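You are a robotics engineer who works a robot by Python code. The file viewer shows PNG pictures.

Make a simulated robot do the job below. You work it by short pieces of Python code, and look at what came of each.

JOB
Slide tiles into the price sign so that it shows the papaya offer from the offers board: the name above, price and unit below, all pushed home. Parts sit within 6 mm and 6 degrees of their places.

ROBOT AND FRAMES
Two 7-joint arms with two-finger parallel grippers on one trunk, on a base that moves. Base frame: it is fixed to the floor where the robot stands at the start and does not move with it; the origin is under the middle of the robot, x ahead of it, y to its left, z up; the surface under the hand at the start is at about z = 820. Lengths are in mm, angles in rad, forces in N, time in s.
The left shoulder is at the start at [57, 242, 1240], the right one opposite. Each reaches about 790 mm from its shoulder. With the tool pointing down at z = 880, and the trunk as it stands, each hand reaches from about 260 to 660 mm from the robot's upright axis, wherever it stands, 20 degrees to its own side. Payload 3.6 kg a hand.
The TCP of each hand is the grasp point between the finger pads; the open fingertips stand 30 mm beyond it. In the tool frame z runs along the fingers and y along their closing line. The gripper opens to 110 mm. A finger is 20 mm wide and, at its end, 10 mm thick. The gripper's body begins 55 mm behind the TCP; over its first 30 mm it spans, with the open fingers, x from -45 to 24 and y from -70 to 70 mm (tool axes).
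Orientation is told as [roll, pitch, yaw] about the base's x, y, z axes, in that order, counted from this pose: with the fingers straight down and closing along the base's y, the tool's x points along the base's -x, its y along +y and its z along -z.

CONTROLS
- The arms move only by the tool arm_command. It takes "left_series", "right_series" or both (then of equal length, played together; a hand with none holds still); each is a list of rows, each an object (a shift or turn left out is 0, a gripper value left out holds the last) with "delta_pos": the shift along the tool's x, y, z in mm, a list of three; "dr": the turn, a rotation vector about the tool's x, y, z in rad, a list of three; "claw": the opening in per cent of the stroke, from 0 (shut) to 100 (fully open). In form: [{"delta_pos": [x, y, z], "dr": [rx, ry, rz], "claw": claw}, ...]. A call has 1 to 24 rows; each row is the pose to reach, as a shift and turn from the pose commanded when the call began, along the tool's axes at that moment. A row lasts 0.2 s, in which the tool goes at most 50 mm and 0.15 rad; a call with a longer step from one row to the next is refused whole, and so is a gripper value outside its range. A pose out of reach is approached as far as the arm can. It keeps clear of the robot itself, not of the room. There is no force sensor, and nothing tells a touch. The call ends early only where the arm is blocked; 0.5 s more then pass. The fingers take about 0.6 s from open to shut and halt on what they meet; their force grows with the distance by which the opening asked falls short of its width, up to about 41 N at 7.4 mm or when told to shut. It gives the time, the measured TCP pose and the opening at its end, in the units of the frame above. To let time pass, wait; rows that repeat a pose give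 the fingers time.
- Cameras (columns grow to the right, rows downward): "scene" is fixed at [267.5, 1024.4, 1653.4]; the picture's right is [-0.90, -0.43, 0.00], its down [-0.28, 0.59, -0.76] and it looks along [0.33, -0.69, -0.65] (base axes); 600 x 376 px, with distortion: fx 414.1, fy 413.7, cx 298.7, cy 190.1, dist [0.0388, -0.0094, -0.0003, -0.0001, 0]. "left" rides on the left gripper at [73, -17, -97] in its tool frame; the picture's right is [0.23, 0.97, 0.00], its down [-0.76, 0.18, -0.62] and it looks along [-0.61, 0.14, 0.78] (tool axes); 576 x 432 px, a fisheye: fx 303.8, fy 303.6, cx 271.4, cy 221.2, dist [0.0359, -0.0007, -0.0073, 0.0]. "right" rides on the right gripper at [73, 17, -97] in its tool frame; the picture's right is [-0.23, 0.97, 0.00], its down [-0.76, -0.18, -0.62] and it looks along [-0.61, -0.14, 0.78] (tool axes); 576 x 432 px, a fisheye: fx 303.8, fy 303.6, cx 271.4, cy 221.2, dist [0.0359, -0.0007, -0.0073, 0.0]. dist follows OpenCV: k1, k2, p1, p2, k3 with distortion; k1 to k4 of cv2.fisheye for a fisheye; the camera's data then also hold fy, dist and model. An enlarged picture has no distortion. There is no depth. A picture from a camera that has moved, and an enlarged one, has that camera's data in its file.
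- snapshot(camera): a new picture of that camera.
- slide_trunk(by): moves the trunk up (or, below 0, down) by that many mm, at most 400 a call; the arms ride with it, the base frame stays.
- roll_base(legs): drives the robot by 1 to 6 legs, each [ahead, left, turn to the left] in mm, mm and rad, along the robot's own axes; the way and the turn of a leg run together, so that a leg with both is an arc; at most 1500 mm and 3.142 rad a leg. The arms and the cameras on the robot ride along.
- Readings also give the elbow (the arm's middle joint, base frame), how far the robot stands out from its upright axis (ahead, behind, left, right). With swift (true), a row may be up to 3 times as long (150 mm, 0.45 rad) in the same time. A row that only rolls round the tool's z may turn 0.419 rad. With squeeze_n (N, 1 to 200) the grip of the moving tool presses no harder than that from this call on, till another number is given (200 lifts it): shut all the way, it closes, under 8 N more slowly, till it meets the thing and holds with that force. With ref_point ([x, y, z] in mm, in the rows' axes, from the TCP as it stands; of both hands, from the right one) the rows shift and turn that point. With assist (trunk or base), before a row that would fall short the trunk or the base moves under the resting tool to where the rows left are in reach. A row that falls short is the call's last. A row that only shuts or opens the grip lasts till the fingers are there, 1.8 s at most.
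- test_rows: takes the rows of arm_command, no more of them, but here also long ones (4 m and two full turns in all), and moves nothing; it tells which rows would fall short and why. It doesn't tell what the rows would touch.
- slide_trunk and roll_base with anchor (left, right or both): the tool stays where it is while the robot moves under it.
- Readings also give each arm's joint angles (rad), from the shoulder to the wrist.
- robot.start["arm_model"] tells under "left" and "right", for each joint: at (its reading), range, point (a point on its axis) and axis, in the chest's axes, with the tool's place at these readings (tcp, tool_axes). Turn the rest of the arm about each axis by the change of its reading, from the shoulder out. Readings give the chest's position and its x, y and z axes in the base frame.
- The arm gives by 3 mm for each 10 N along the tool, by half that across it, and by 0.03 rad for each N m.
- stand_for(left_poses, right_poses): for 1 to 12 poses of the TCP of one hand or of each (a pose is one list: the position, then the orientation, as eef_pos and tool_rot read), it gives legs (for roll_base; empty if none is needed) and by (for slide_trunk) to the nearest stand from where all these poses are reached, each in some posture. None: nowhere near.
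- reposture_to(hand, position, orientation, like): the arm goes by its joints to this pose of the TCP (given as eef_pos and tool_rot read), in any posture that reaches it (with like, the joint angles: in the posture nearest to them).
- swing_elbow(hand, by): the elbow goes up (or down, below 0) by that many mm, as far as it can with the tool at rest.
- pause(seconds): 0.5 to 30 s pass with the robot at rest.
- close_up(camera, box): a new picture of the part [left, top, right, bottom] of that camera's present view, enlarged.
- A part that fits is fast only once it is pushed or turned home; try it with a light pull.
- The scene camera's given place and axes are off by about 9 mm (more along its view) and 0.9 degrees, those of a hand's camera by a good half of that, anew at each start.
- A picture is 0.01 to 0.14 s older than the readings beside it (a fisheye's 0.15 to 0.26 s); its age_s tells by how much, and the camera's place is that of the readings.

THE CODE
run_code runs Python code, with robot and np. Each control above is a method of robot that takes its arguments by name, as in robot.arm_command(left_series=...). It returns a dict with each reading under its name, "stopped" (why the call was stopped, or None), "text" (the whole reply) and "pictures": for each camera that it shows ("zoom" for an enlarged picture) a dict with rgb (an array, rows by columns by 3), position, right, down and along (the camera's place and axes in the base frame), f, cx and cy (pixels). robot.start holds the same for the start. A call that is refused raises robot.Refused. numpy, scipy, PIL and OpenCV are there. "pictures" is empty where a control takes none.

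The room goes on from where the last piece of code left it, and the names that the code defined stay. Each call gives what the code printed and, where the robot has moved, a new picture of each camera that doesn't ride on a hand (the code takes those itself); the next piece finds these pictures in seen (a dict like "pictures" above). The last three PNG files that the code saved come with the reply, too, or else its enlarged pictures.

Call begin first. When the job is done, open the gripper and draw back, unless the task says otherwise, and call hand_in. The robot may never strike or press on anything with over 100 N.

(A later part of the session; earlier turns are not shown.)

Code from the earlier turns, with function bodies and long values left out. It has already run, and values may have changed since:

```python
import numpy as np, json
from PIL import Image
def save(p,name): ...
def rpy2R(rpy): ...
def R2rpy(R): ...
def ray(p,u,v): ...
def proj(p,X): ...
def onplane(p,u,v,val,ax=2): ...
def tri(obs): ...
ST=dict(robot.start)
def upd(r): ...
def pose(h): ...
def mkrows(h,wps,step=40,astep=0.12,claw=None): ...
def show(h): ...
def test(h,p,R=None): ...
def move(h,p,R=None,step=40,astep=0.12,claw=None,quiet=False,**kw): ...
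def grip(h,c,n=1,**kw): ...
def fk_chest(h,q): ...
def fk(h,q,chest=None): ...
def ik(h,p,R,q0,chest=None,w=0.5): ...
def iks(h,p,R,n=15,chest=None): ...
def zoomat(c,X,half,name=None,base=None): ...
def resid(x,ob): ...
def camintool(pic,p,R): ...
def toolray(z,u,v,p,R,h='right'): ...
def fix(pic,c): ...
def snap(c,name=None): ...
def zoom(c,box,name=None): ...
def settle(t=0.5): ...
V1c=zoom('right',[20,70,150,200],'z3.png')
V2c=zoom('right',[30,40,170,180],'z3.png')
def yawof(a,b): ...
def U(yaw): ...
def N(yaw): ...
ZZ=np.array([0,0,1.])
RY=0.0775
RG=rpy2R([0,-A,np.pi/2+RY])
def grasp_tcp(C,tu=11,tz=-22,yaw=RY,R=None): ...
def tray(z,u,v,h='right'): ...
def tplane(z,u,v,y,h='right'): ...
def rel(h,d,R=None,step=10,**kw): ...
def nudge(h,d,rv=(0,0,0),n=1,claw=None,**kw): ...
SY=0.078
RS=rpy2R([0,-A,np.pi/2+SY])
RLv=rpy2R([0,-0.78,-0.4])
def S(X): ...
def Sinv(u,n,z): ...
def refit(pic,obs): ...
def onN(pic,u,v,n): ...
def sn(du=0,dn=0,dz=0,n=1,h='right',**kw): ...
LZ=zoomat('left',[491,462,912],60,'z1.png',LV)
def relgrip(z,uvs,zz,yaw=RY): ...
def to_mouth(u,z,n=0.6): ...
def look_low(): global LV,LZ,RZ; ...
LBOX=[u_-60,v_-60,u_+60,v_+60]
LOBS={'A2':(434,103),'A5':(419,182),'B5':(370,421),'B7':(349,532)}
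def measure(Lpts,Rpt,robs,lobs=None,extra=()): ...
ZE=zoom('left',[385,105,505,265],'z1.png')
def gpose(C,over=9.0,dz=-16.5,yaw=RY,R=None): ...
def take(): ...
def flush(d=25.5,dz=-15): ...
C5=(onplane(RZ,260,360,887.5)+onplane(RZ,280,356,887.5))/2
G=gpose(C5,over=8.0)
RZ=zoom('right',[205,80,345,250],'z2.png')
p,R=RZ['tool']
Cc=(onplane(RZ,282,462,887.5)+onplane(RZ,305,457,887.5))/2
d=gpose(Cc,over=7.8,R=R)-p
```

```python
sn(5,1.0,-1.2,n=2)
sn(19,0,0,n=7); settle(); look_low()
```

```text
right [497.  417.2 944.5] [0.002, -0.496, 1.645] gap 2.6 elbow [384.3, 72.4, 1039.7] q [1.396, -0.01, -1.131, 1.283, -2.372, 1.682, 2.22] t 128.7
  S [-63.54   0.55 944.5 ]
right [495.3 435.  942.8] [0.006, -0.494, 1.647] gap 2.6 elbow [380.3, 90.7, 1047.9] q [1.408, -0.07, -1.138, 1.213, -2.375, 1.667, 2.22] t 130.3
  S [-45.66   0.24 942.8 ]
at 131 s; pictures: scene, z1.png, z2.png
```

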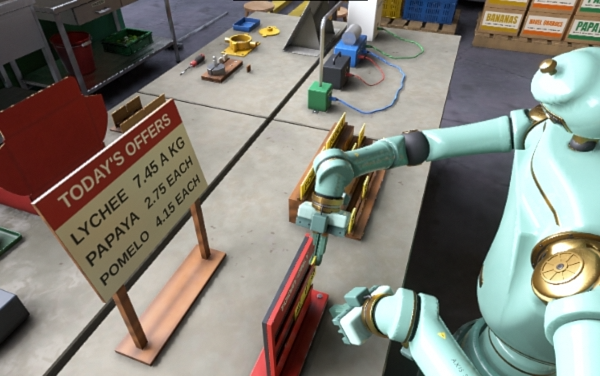

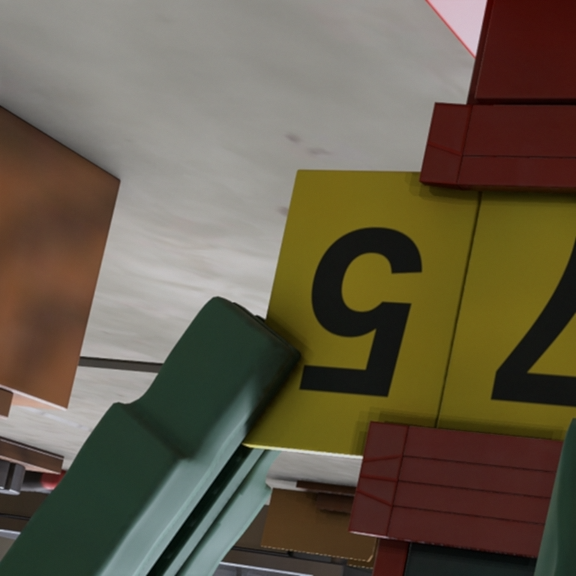

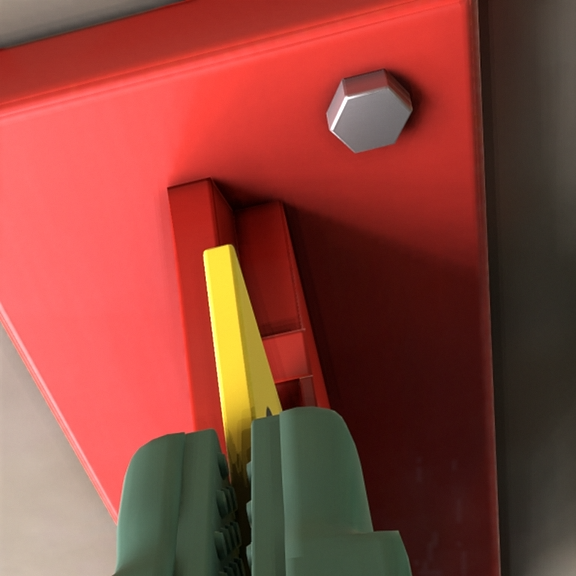

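```python
sn(19.5,0,-0.3,n=6); settle()
LZa=zoom('left',LBOX,'z3.png')
grip('right',10)
sn(-25,n=4); settle(); zoom('left',LBOX,'z1.png')
```

```text
right [494.4 454.6 942.7] [0.006, -0.494, 1.647] gap 2.6 elbow [375.4, 107.9, 1053.0] q [1.421, -0.131, -1.14, 1.136, -2.377, 1.649, 2.217] t 132.4
  S [-26.05   0.87 942.7 ]
gap 10.6 None
right [495.7 430.2 943.3] [0.003, -0.497, 1.646] gap 10.6 elbow [387.1, 89.4, 1047.5] q [1.407, -0.051, -1.138, 1.236, -2.37, 1.669, 2.225] t 134.7
  S [-50.47   0.27 943.3 ]
at 135 s; pictures: scene, z3.png, z1.png
```

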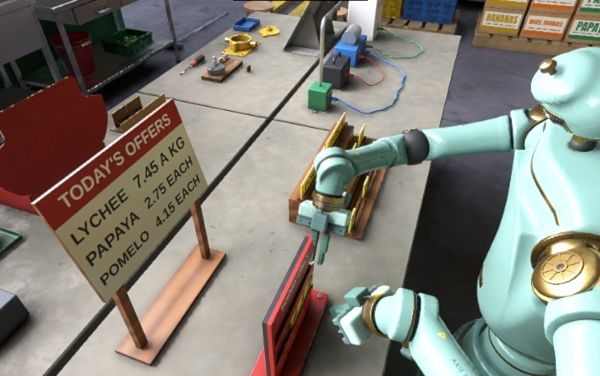

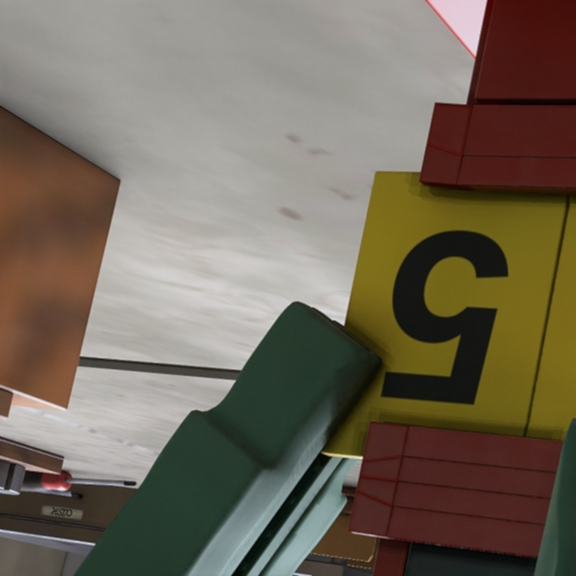

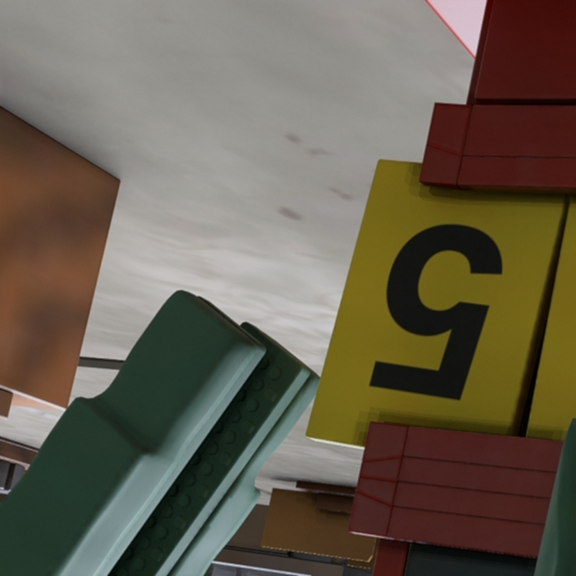

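```python
flush(25); zoom('left',LBOX,'z1.png'); snap('left','l.png')
sn(-50,n=2)
move('right',Sinv(-90,0,1020),RS)
move('right',[510,0,1040],RG)
CE=np.array([584.7,-163.7,926.3]); GE=gpose(CE,over=11); print(GE)
for P in (GE,GE+ZZ*60):
    q,e=ik('right',P,RG,ST['right_joint angles']); print(q,e)
test('right',GE+ZZ*60,RG); test('right',GE,RG)
```

```text
right [495.8 429.9 928.5] [0.002, -0.495, 1.648] gap 10.6 elbow [379.5, 86.8, 1032.1] q [1.37, -0.056, -1.124, 1.23, -2.407, 1.667, 2.21] t 136.0
  S [-50.78   0.34 928.5 ]
gap 0.1 None
right [493.4 454.8 928.9] [0.002, -0.494, 1.647] gap 0.1 elbow [373.8, 106.9, 1040.0] q [1.388, -0.138, -1.129, 1.129, -2.409, 1.642, 2.203] t 138.8
  S [-25.77  -0.11 928.9 ]
right [497.5 405.1 928.9] [0.002, -0.498, 1.645] gap 0.1 elbow [386.2, 62.7, 1028.5] q [1.358, 0.026, -1.124, 1.323, -2.393, 1.681, 2.213] t 140.1
  S [-75.64   0.11 928.9 ]
right [ 499.7  389.6 1018.8] [0.003, -0.503, 1.651] gap 0.1 elbow [398.5, 49.6, 1079.4] q [1.525, 0.059, -1.073, 1.368, -2.313, 1.826, 2.211] t 141.1
right [ 510.7   -0.7 1039.5] [-0.003, -0.499, 1.652] gap 0.1 elbow [282.5, -228.6, 1099.7] q [1.424, 1.056, -0.899, 1.691, -1.969, 2.049, 1.543] t 143.5
[ 585.64 -175.82  931.33]
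[ 1.47  0.96 -1.12  0.8  -2.05  2.09  0.71] 0.006624111210251347
[ 1.63  0.97 -1.2   0.81 -2.1   2.23  0.68] 0.007236577816285062
every row is in reach
every row is in reach
at 143 s; pictures: scene, z1.png, l.png
```

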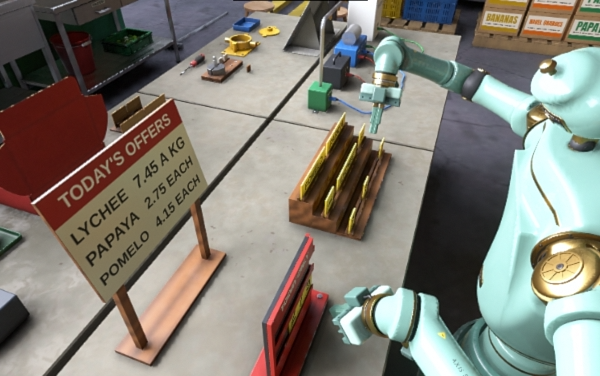

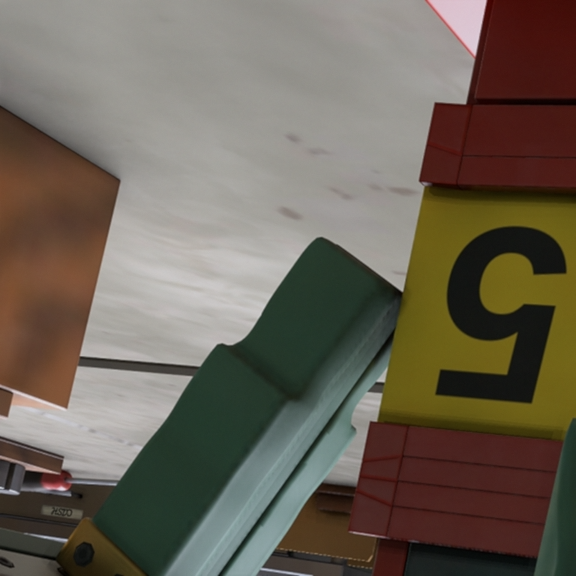

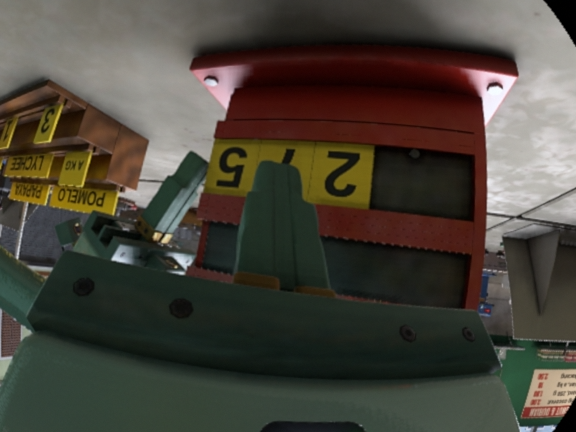

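```python
move('right',GE+ZZ*100,RG,claw=15)
move('right',GE+ZZ*45,RG); settle()
W=snap('right','r.png'); RZ=zoom('right',[205,40,345,210],'z2.png')
print(proj(RZ,[CE,CE+64.5*U(RY)]))
PZ=zoom('right',[0,60,200,260],'z3.png')
```

```text
right [ 584.6 -174.3 1030.5] [-0.003, -0.501, 1.645] gap 16.0 elbow [312.8, -207.1, 1144.6] q [1.733, 0.97, -1.241, 0.805, -2.149, 2.327, 0.653] t 145.6
right [ 585.1 -177.3  976.8] [0.001, -0.501, 1.652] gap 16.0 elbow [307.5, -207.3, 1118.5] q [1.595, 0.97, -1.189, 0.806, -2.086, 2.197, 0.681] t 146.6
[[259.97 340.62]
 [316.86 514.36]]
at 147 s; pictures: scene, r.png, z2.png, z3.png
```

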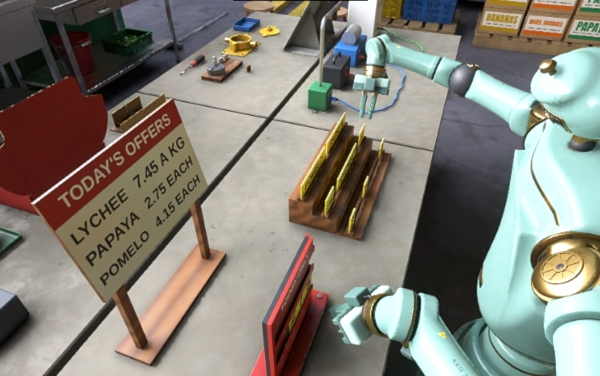

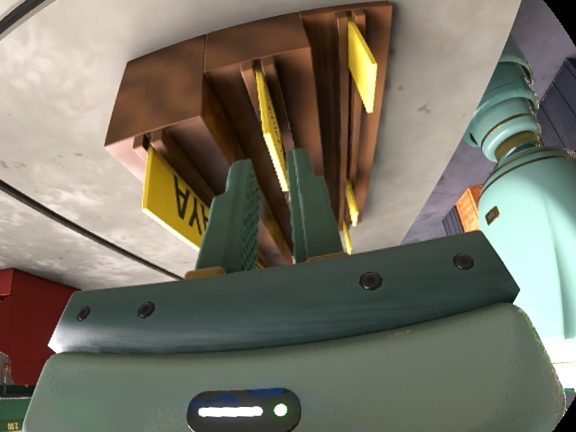

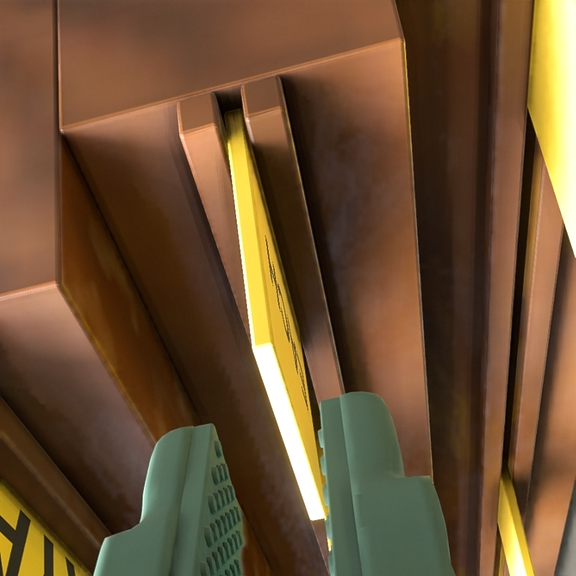

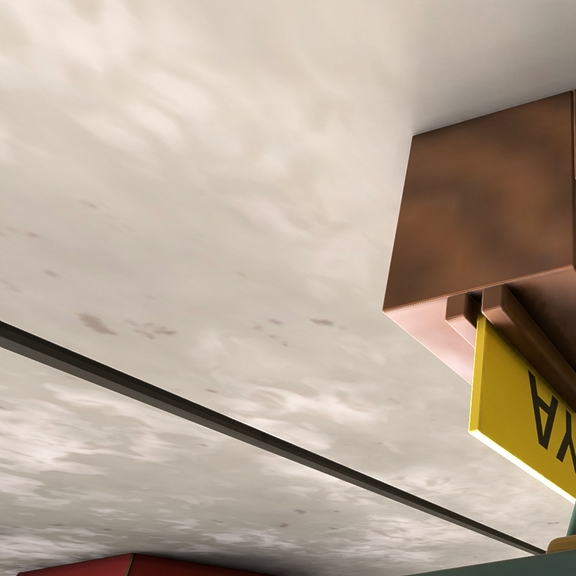

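```python
print(tri([(V1c,150,271),(V2c,160,217),(RZ,271,343)]), tri([(V1c,474,467),(V2c,497,517),(RZ,325,518)]))
relgrip(RZ,[(253,347),(271,343),(310,520)],926)
CE=(onplane(RZ,253,347,926)+onplane(RZ,271,343,926))/2
GE=gpose(CE,over=11); print(CE,GE)
print('papaya',onplane(PZ,476,430,964.5))
move('right',GE,RG,step=15); settle()
W=snap('right','r.png'); RZ=zoom('right',[205,80,345,250],'z2.png')
```

```text
(array([ 582.78, -163.91,  927.09]), [0.14, 0.18, 0.24]) (array([577.78, -99.67, 927.49]), [0.22, 0.06, 0.28])
[ 586.14 -162.01  926.  ] tool [11.28 -2.22 51.96] from lead corner u,n,z [ -8.11   2.23 -29.49]
[ 582.9  -162.25  926.  ] tool [11.27  1.03 51.98] from lead corner u,n,z [ -8.1   -1.02 -29.49]
[581.56 -96.62 926.  ] tool [-46.21  -2.99  83.45] from lead corner u,n,z [ 57.45   2.72 -29.49]
[ 584.52 -162.13  926.  ] [ 585.46 -174.26  931.03]
papaya [ 645.52 -171.68  964.5 ]
right [ 586.1 -172.5  930.5] [0.003, -0.501, 1.642] gap 16.0 elbow [309.1, -208.1, 1096.7] q [1.475, 0.963, -1.138, 0.815, -2.03, 2.075, 0.731] t 148.3
at 149 s; pictures: scene, r.png, z2.png
```

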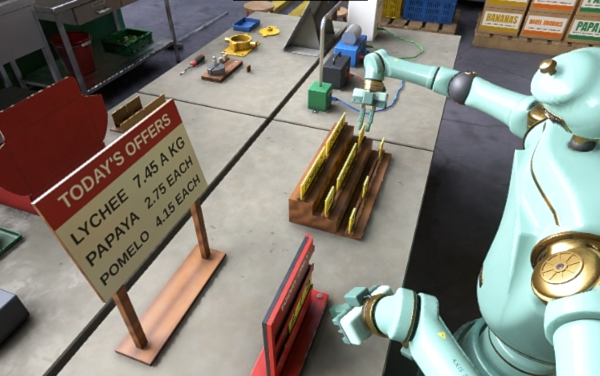

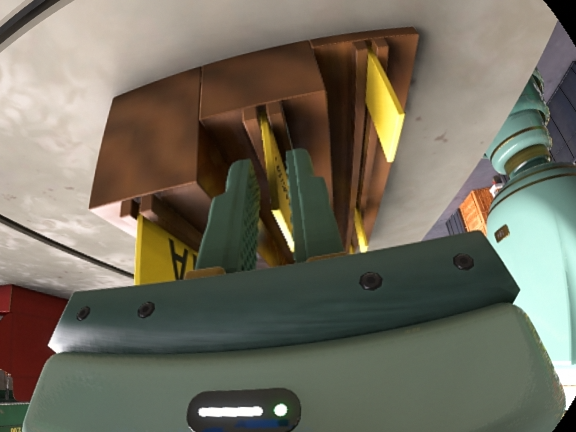

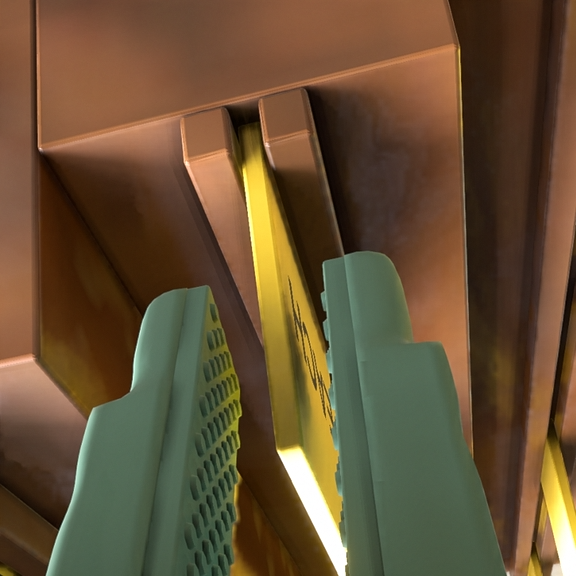

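```python
relgrip(RZ,[(277,450),(300,446)],926)
p,R=RZ['tool']; Cc=(onplane(RZ,277,450,926)+onplane(RZ,300,446,926))/2; d=gpose(Cc,over=11,R=R)-p; print(d)
d[2]=0
nudge('right',d)
take()
to_mouth(-86,943.5,0.3); look_low()
```

```text
[ 586.87 -160.53  926.  ] tool [-8.42 -1.87  9.96] from lead corner u,n,z [-11.02   1.86  16.81]
[ 583.53 -160.66  926.  ] tool [-8.51  1.47 10.02] from lead corner u,n,z [-10.89  -1.47  16.81]
[0.19 0.06 0.31]
right [ 585.9 -172.8  930.7] [0.003, -0.501, 1.642] gap 16.0 elbow [309.1, -208.1, 1096.7] q [1.475, 0.965, -1.138, 0.817, -2.03, 2.075, 0.731] t 149.1
gap 2.8 None
right [ 585.8 -172.8  931.4] [0.005, -0.501, 1.644] gap 2.8 elbow [306.9, -209.3, 1097.3] q [1.48, 0.962, -1.141, 0.812, -2.033, 2.08, 0.726] t 150.2
right [ 587.1 -172.7  955.9] [0.003, -0.501, 1.643] gap 2.8 elbow [307.9, -211.0, 1106.8] q [1.536, 0.972, -1.161, 0.826, -2.054, 2.133, 0.724] t 151.5
right [ 587.2 -173.5 1025.1] [0.003, -0.503, 1.643] gap 2.8 elbow [313.2, -207.6, 1142.9] q [1.726, 0.963, -1.251, 0.798, -2.129, 2.311, 0.663] t 152.5
gap 2.8
ERR 3.4236932680470007 clock: 156.5
left_eef_pos: [385.8, 569.0, 963.1]
left_tool_rot: [-0.004, -0.777, -0.397]
left_finger_gap: 0.0
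left_joint angles: [0.911, 1.599, -0.918, 2.491, 1.225, -0.876, 0.867]
left_elbow: [45.7, 811.4, 1138.5]
right_eef_pos: [497.1, 379.3, 1022.2]
right_tool_rot: [-0.004, -0.509, 1.653]
right_finger_gap: 2.8
right_joint angles: [1.52, 0.084, -1.065, 1.403, -2.314, 1.833, 2.213]
right_elbow: [
right [499.9 394.1 943.3] [0.001, -0.506, 1.647] gap 2.8 elbow [388.7, 50.5, 1039.5] q [1.379, 0.059, -1.115, 1.36, -2.367, 1.695, 2.215] t 158.9
S [-86.54   2.26 944.6 ]
at 159 s; pictures: scene, z1.png, z2.png
```

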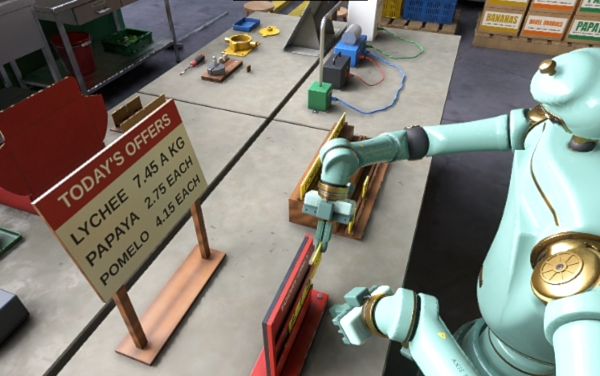

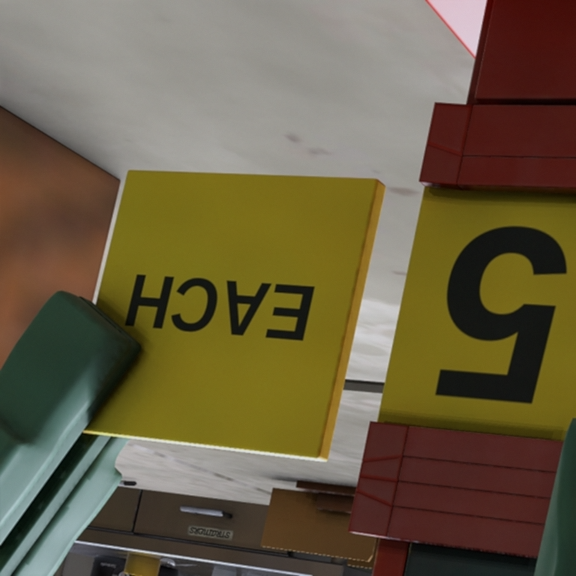

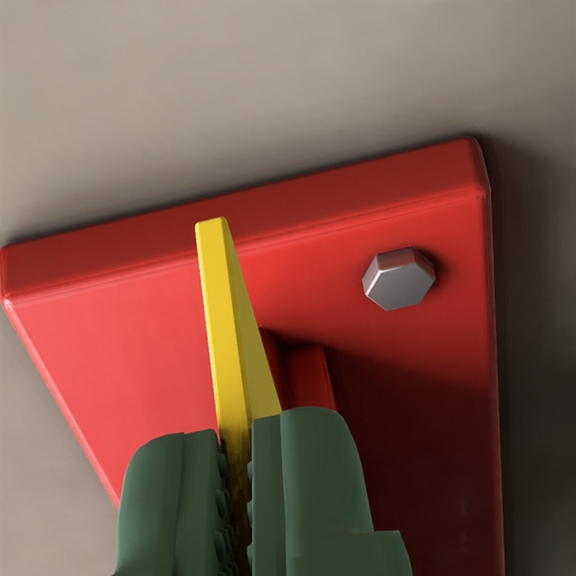

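```python
measure([(128,170),(377,179),(320,458)],(225,216),{'P3':(324,346)},extra=[(140,348)])
```

```text
refit [ 0.45 -1.99 -0.1 ] res 0.9
refit [-0.83 -0.54 -0.65] res 0.1
tri [-77.71  -0.13 881.61] [0.22, 0.22]
[-77.46  -0.13 881.81]
[-13.61  -0.13 882.65]
[-13.61  -0.13 941.65]
centre n 1.3676351570104297 centre z at lead 912.1514180506113 slope 0.013192538338359905
finger [-61.47  -2.13 922.57]
at 159 s; pictures: none, as the robot has not moved
```

```python
sn(6,-1.3,-1.1,n=2,rv=-0.01*N(SY))
sn(20,0,0,n=7); settle(); look_low()
```

```text
right [498.3 400.  942.6] [-0.006, -0.497, 1.649] gap 2.8 elbow [386.1, 53.0, 1037.0] q [1.386, 0.042, -1.124, 1.346, -2.375, 1.695, 2.224] t 160.0
  S [-80.79   0.51 942.6 ]
right [495.4 419.9 941.7] [-0.006, -0.497, 1.649] gap 2.8 elbow [383.2, 72.4, 1042.7] q [1.395, -0.016, -1.133, 1.286, -2.382, 1.679, 2.229] t 161.8
  S [-60.72  -0.83 941.7 ]
at 162 s; pictures: scene, z1.png, z2.png
```

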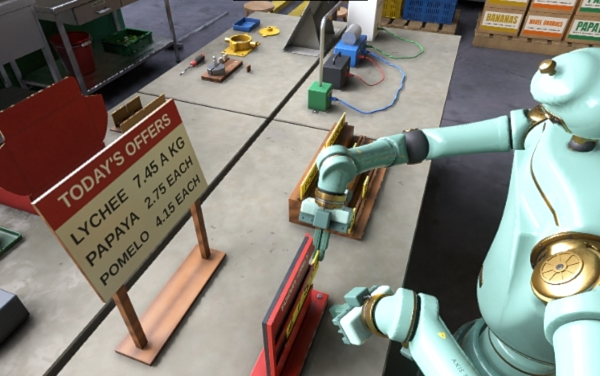

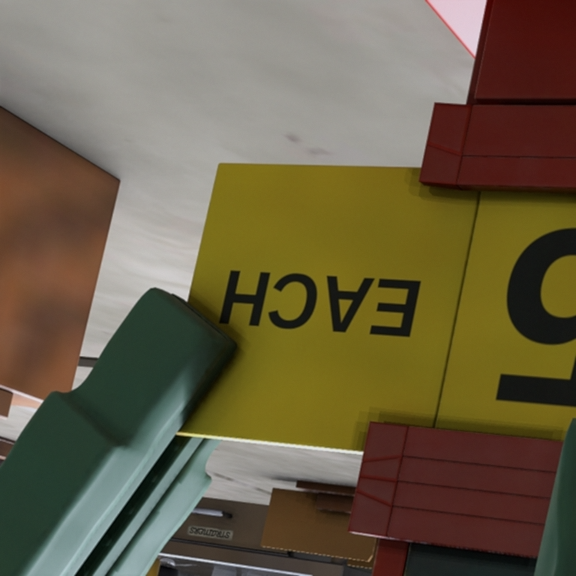

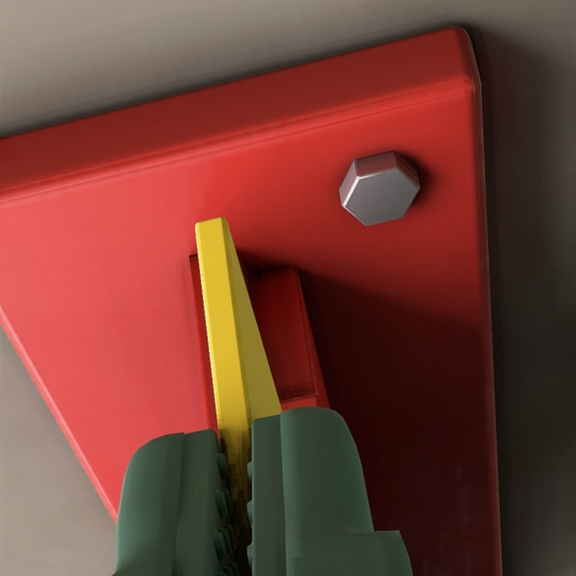

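```python
sn(33,0,0.3,n=10); settle()
LZa=zoom('left',LBOX,'z3.png')
grip('right',10)
sn(-26,n=4); settle(); zoom('left',LBOX,'z1.png')
```

```text
right [493.7 453.1 942.9] [-0.006, -0.497, 1.649] gap 2.8 elbow [378.7, 106.6, 1051.0] q [1.417, -0.122, -1.14, 1.161, -2.388, 1.649, 2.229] t 164.6
  S [-27.49   0.06 942.9 ]
gap 10.7 None
right [494.9 426.1 941.9] [0.006, -0.494, 1.641] gap 10.7 elbow [381.5, 82.0, 1043.2] q [1.405, -0.042, -1.138, 1.25, -2.374, 1.676, 2.227] t 166.9
  S [-54.5   -0.85 941.9 ]
at 167 s; pictures: scene, z3.png, z1.png
```

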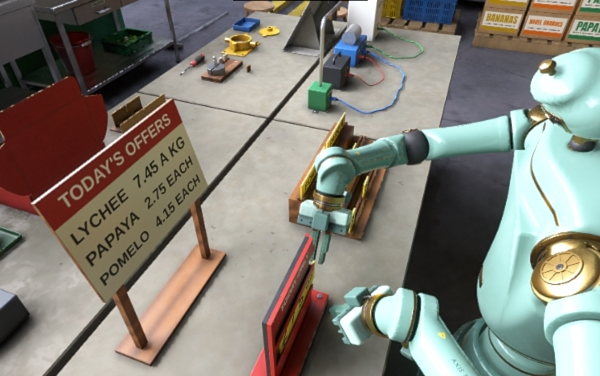

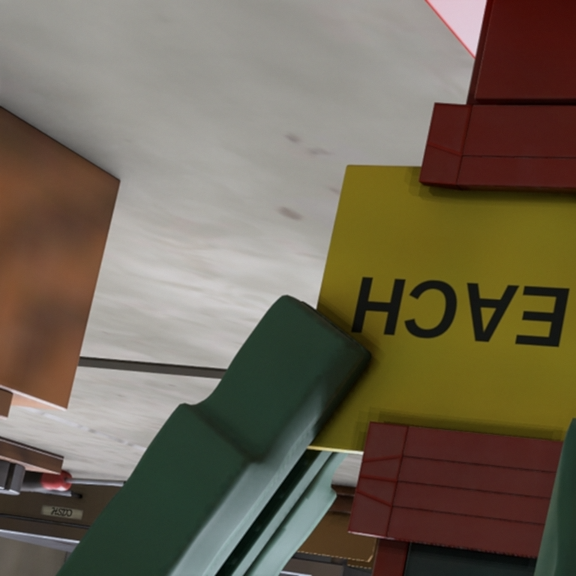

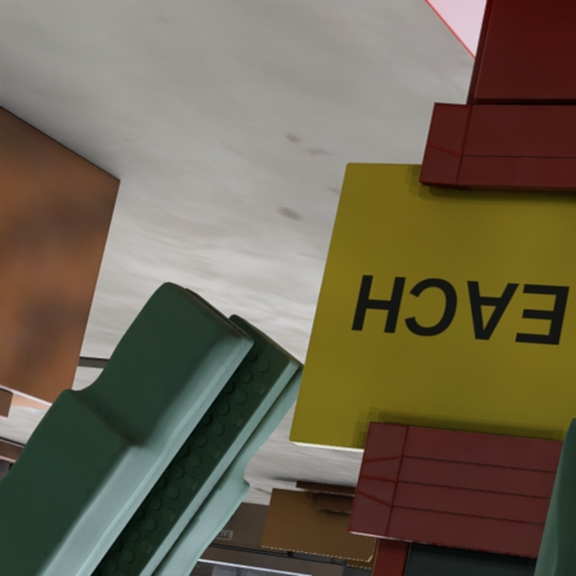

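```python
flush(27.5,-14); zoom('left',LBOX,'z1.png'); snap('left','l.png')
ZE2=zoom('left',[385,105,505,265],'z2.png'); ZE2['position']=ZE['position']
```

```text
right [496.4 427.7 928.6] [0.005, -0.494, 1.644] gap 10.7 elbow [376.9, 81.3, 1036.8] q [1.382, -0.044, -1.145, 1.237, -2.379, 1.651, 2.222] t 168.1
  S [-53.02   0.77 928.6 ]
gap 0.3 None
right [492.7 454.7 927.2] [0.0, -0.497, 1.647] gap 0.3 elbow [377.6, 105.0, 1042.4] q [1.396, -0.129, -1.15, 1.138, -2.388, 1.621, 2.222] t 170.7
  S [-25.82  -0.81 927.2 ]
at 171 s; pictures: scene, z1.png, l.png, z2.png
```

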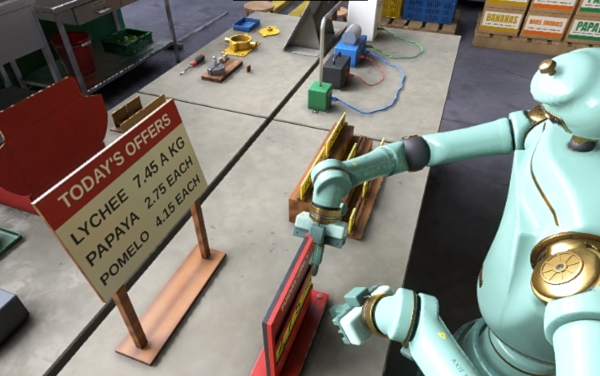

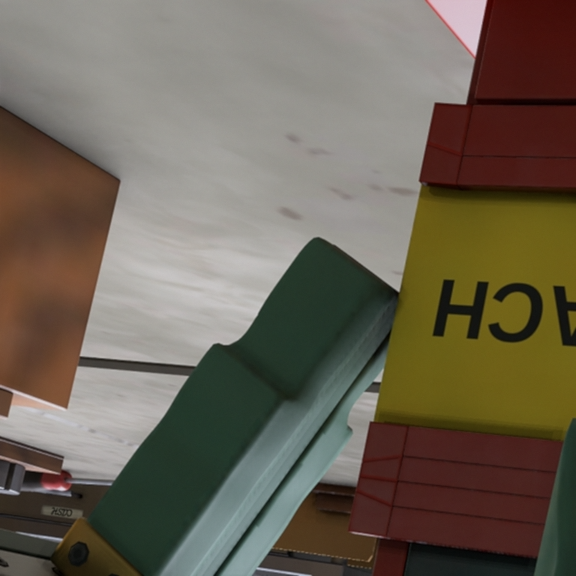

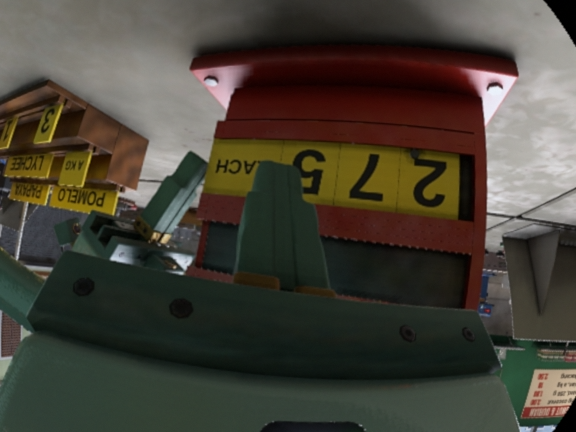

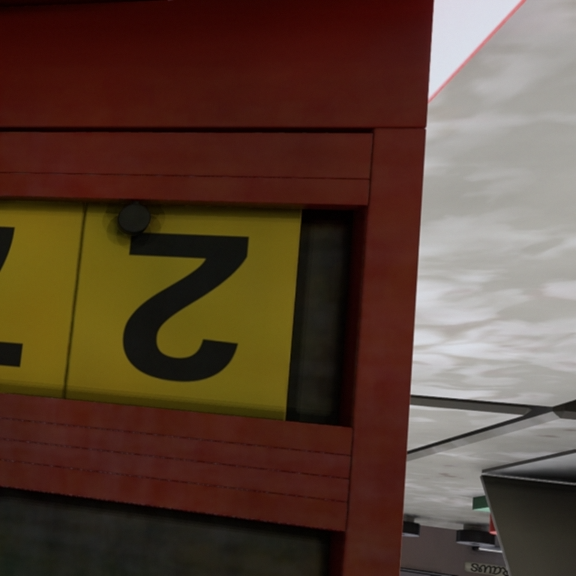

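```python
print(onN(ZE2,301,210,-1.5),onN(ZE2,286,419,-1.5))
sn(-30,n=2)
RP=rpy2R([0,-0.75,np.pi/2+SY])
test('right',Sinv(-45,16,925),RP)
move('right',Sinv(-55,16,925),RP,claw=27,step=15,astep=0.08)
move('right',Sinv(-38,16,925),RP,step=6); settle(); print(S(pose('right')[0]))
look_low(); RZ=zoom('right',[225,100,365,240],'z2.png')
```

```text
[196.12  -1.5  886.28] [196.1   -1.5  934.27]
right [495.7 424.1 929.2] [-0.004, -0.499, 1.648] gap 0.3 elbow [381.6, 78.4, 1036.8] q [1.377, -0.028, -1.148, 1.264, -2.381, 1.644, 2.232] t 172.1
  S [-56.56  -0.21 929.2 ]
every row is in reach
right [512.1 427.6 922.5] [0.007, -0.748, 1.646] gap 30.3 elbow [368.2, 64.8, 996.3] q [1.225, 0.002, -0.981, 1.26, -2.309, 1.48, 2.124] t 173.4
right [510.3 444.1 927. ] [-0.001, -0.75, 1.653] gap 30.3 elbow [365.1, 76.7, 1002.5] q [1.239, -0.045, -0.988, 1.213, -2.32, 1.463, 2.129] t 174.3
[-37.22  15.45 926.8 ]
at 175 s; pictures: scene, z1.png, z2.png
```

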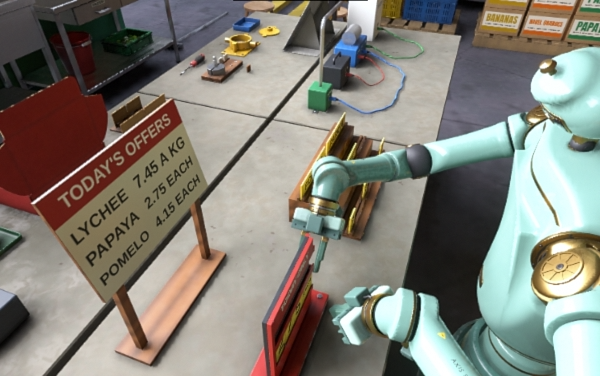

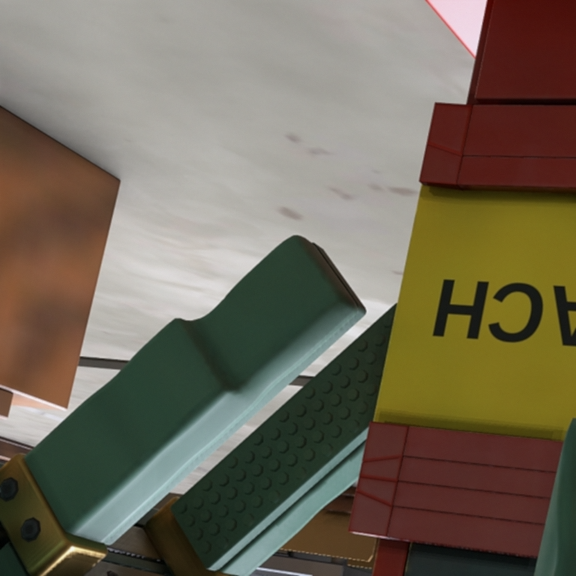

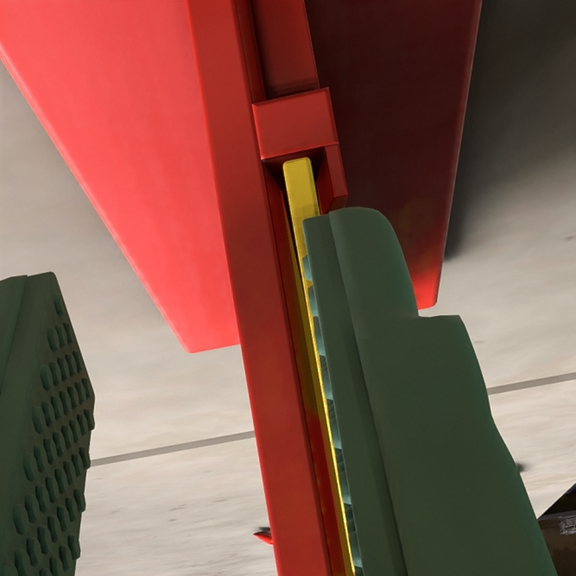

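```python
qL=refit(LZ,LOBS); print(onN(qL,366,311,0))
sn(3,0.9,-1)
sn(13,0,0,n=6); settle()
zoom('left',LBOX,'z1.png'); RZ=zoom('right',[225,100,365,240],'z3.png')
ZE2=zoom('left',[385,105,505,265],'z2.png'); ZE2['position']=ZE['position']
```

```text
refit [ 0.5  -1.95 -0.15] res 0.9
[-10.    -0.   910.77]
right [511.6 446.1 925.8] [-0.002, -0.749, 1.65] gap 30.3 elbow [366.4, 80.8, 1002.2] q [1.243, -0.056, -0.988, 1.196, -2.318, 1.457, 2.126] t 175.3
  S [-35.86  17.36 925.8 ]
right [511.7 460.6 925.2] [-0.004, -0.749, 1.652] gap 30.3 elbow [368.5, 95.4, 1005.7] q [1.253, -0.094, -0.991, 1.148, -2.32, 1.442, 2.126] t 176.8
  S [-21.41  18.59 925.2 ]
at 177 s; pictures: scene, z1.png, z3.png, z2.png
```

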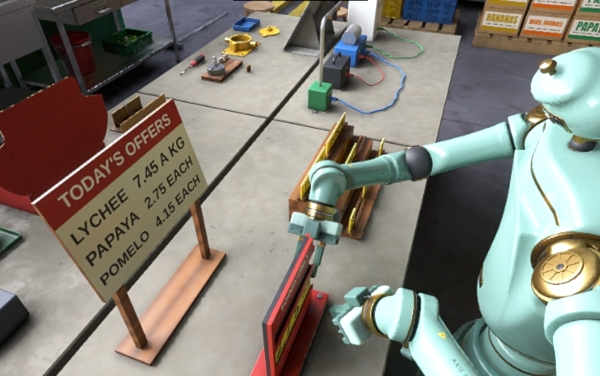

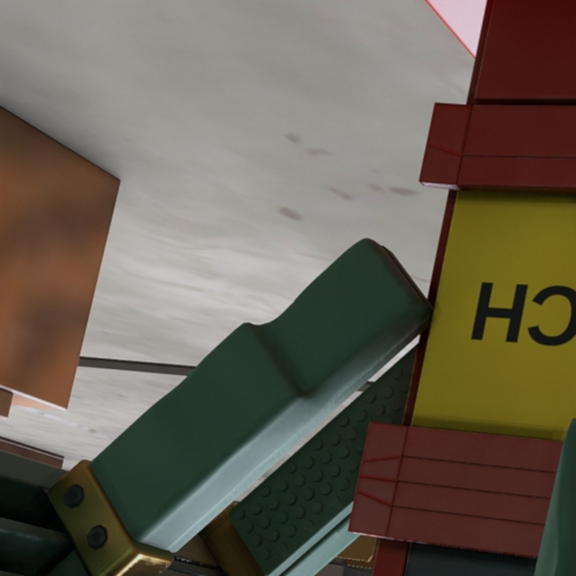

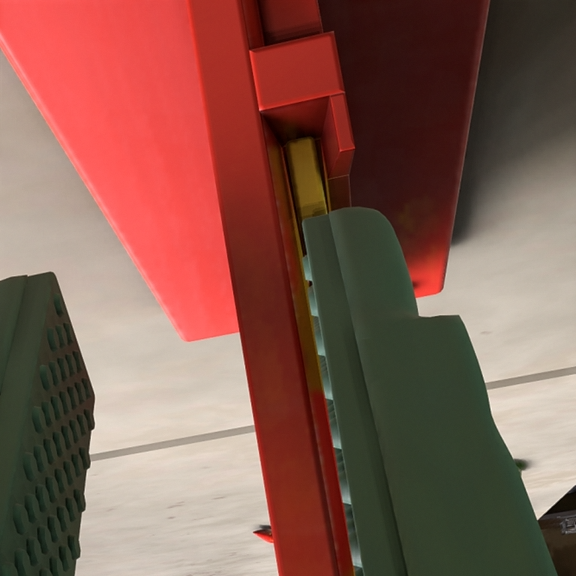

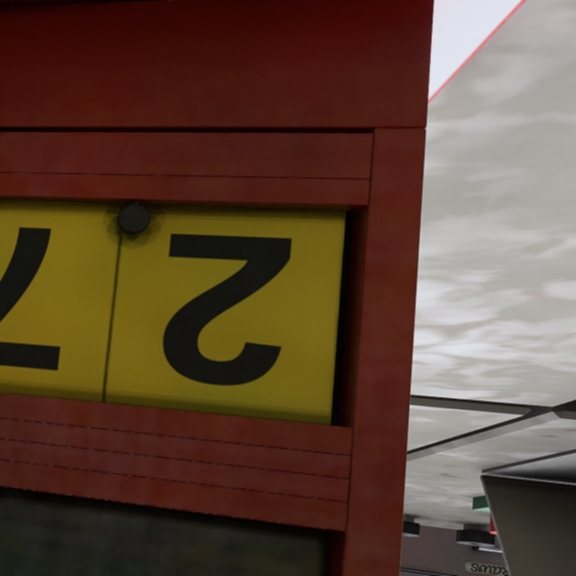

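```python
print(onN(ZE2,346,210,-1.5),onN(ZE2,331,423,-1.5))
sn(3.5,0,0,n=3); settle()
zoom('left',LBOX,'z1.png')
ZE2=zoom('left',[385,105,505,265],'z2.png'); ZE2['position']=ZE['position']
```

```text
[204.61  -1.5  886.01] [204.36  -1.5  934.22]
right [510.3 461.9 925.4] [-0.004, -0.747, 1.653] gap 30.3 elbow [363.3, 97.9, 1008.4] q [1.257, -0.105, -0.993, 1.136, -2.321, 1.44, 2.126] t 178.4
  S [-20.01  17.29 925.4 ]
at 179 s; pictures: scene, z1.png, z2.png
```

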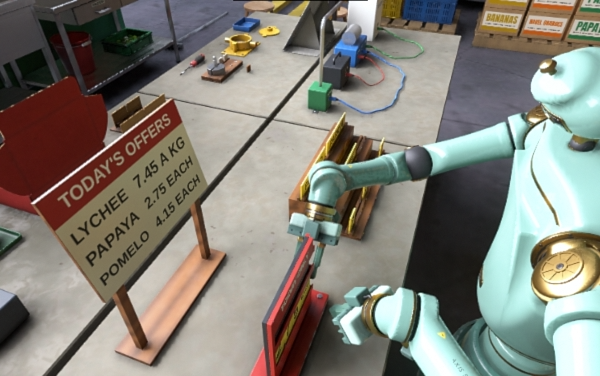

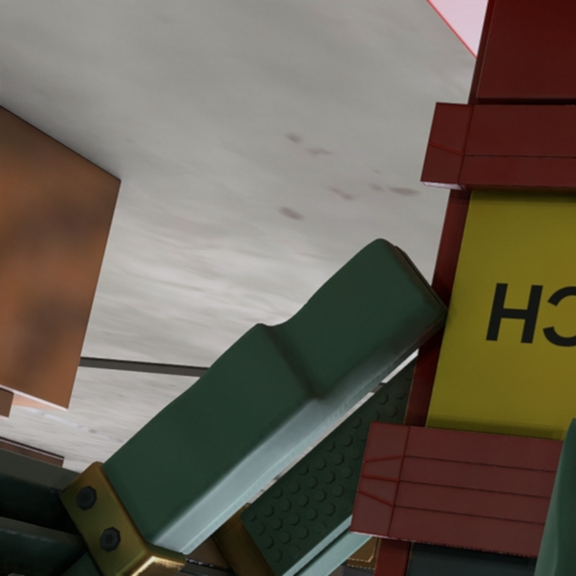

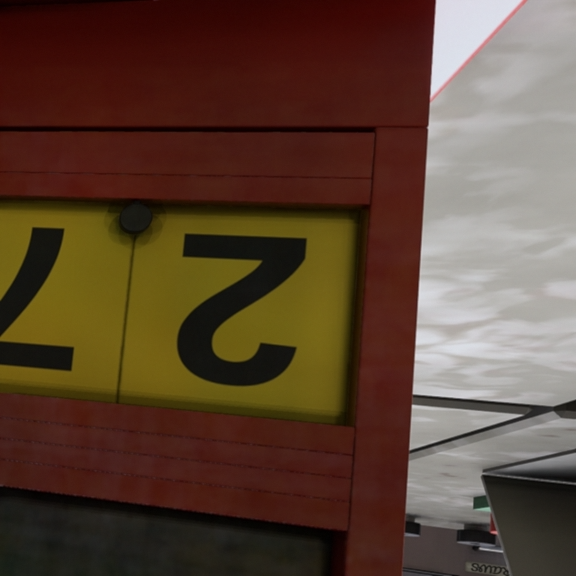

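```python
sn(-50,n=4)
move('right',Sinv(-90,5,1030),RS)
move('right',[520,0,1060],RG)
CP=np.array([647,-171,965.])
for ov in (15,45,75,90):
    G=gpose(CP,over=ov)
    for P in (G,G+ZZ*60):
        q,e=ik('right',P,RG,[1.6,0.8,-1.2,0.6,-2.1,2.2,0.7]); print(ov,P,q,round(e,1))
test('right',gpose(CP,over=75)+ZZ*60,RG)
```

```text
right [514.  411.8 925.7] [-0.004, -0.75, 1.651] gap 30.3 elbow [368.9, 51.6, 995.6] q [1.222, 0.045, -0.979, 1.306, -2.297, 1.484, 2.122] t 180.1
  S [-70.24  17.08 925.7 ]
right [ 503.5  392.6 1031.4] [0.002, -0.495, 1.649] gap 30.3 elbow [400.6, 56.4, 1094.2] q [1.566, 0.042, -1.084, 1.325, -2.292, 1.831, 2.203] t 181.2
right [ 518.5    0.4 1059.4] [0.0, -0.5, 1.65] gap 30.3 elbow [293.9, -222.2, 1112.8] q [1.51, 1.03, -0.944, 1.63, -1.972, 2.093, 1.52] t 183.8
15 [ 647.63 -179.13  970.03] [ 1.72  0.65 -1.25  0.19 -2.16  2.16  0.43] 20.6
15 [ 647.63 -179.13 1030.03] [ 1.81  0.64 -0.98  0.19 -2.58  2.34  0.35] 22.6
45 [ 645.31 -149.22  970.03] [ 1.71  0.6  -1.2   0.19 -2.23  2.19  0.44] 9.5
45 [ 645.31 -149.22 1030.03] [ 1.82  0.6  -1.16  0.19 -2.4   2.34  0.39] 11.4
75 [ 642.99 -119.31  970.03] [ 1.7   0.61 -1.25  0.31 -2.14  2.18  0.55] 0.0
75 [ 642.99 -119.31 1030.03] [ 1.83  0.56 -1.3   0.2  -2.25  2.34  0.43] 1.1
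90 [ 641.82 -104.36  970.03] [ 1.65  0.68 -1.2   0.51 -2.12  2.14  0.7 ] 0.0
90 [ 641.82 -104.36 1030.03] [ 1.79  0.66 -1.28  0.45 -2.17  2.28  0.63] 0.0
every row is in reach
at 184 s; pictures: scene
```

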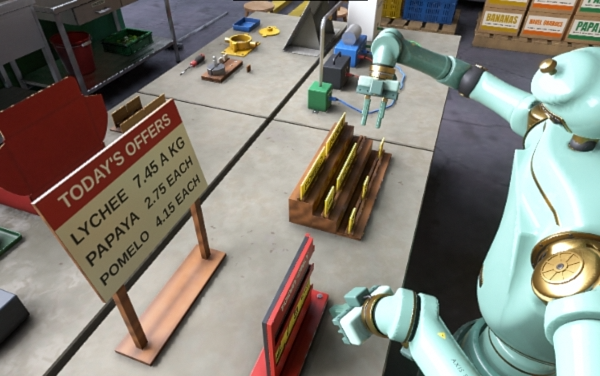

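```python
move('left',[350,680,1090],RLv)
r=upd(robot.roll_base(legs=[[0,-150,0]])); print(ST['robot x, y, heading'],r['stopped']); show('right'); show('left')
RB2=rpy2R([0,-0.35,1.35])
move('right',[590,-110,1060],RB2,claw=100); settle()
V3=snap('right','r.png')
```

```text
left [ 349.1  680.6 1092.9] [0.006, -0.782, -0.411] gap 0.0 elbow [-62.1, 779.8, 1221.7] q [1.175, 2.023, -0.841, 2.276, 2.269, -0.915, 0.024] t 185.3
ERR 3.095157508108515 clock: 185.3
left_eef_pos: [349.1, 680.6, 1092.9]
left_tool_rot: [0.006, -0.782, -0.411]
left_finger_gap: 0.0
left_joint angles: [1.175, 2.023, -0.841, 2.276, 2.269, -0.915, 0.024]
left_elbow: [-62.1, 779.8, 1221.7]
right_eef_pos: [518.6, 0.6, 1058.9]
right_tool_rot: [0.0, -0.5, 1.65]
right_finger_gap: 30.3
right_joint angles: [1.508, 1.028, -0.946, 1.63, -1.972, 2.091, 1.52]
right_elbow: [292.1, 
[-1.9, 98.5, 0.091] None
right [ 533.  -149.5 1059.3] [0.0, -0.5, 1.651] gap 30.3 elbow [310.8, -372.1, 1113.8] q [1.51, 1.028, -0.946, 1.632, -1.972, 2.093, 1.52] t 187.0
left [ 362.2  530.3 1092.6] [0.007, -0.78, -0.409] gap 0.0 elbow [-48.3, 628.3, 1222.5] q [1.173, 2.023, -0.841, 2.278, 2.265, -0.913, 0.028] t 187.0
right [ 590.9 -110.3 1059. ] [-0.005, -0.351, 1.345] gap 109.8 elbow [350.9, -322.4, 1124.3] q [1.621, 0.822, -1.04, 1.497, -2.217, 2.096, 1.847] t 188.2
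at 189 s; pictures: scene, r.png
```

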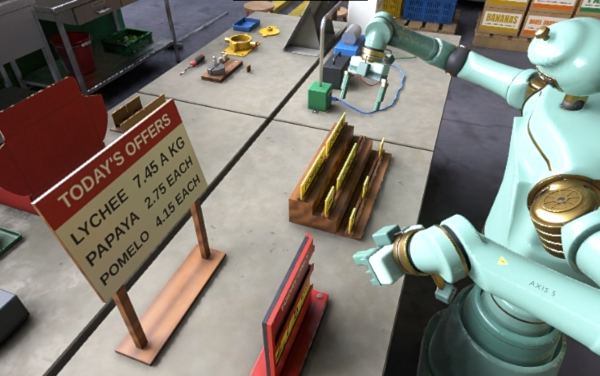

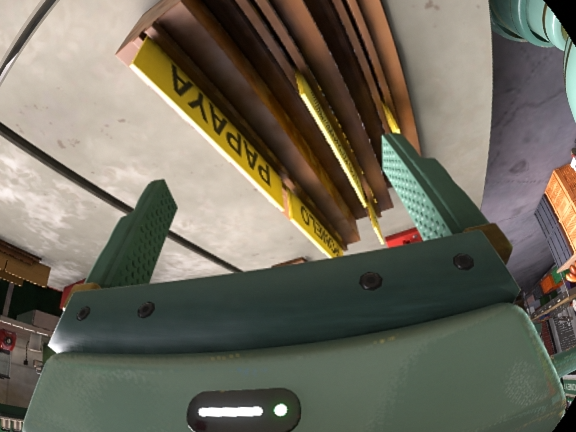

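```python
V3a=zoom('right',[100,20,190,110]); V3b=zoom('right',[235,160,325,250])
Image.fromarray(np.hstack([V3a['rgb'],V3b['rgb']])).save('z1.png')
move('right',[650,-165,1030],RG); settle()
V4=snap('right','r.png')
V4a=zoomat('right',CP,45,None,V4); V4b=zoomat('right',CP+190*U(RY),45,None,V4)
Image.fromarray(np.hstack([V4a['rgb'],V4b['rgb']])).save('z2.png')
```

```text
right [ 648.4 -163.8 1031.7] [0.01, -0.502, 1.65] gap 109.8 elbow [379.0, -289.8, 1135.6] q [1.696, 0.702, -1.173, 0.883, -2.075, 2.135, 1.077] t 189.8
at 190 s; pictures: scene, z1.png, r.png, z2.png
```

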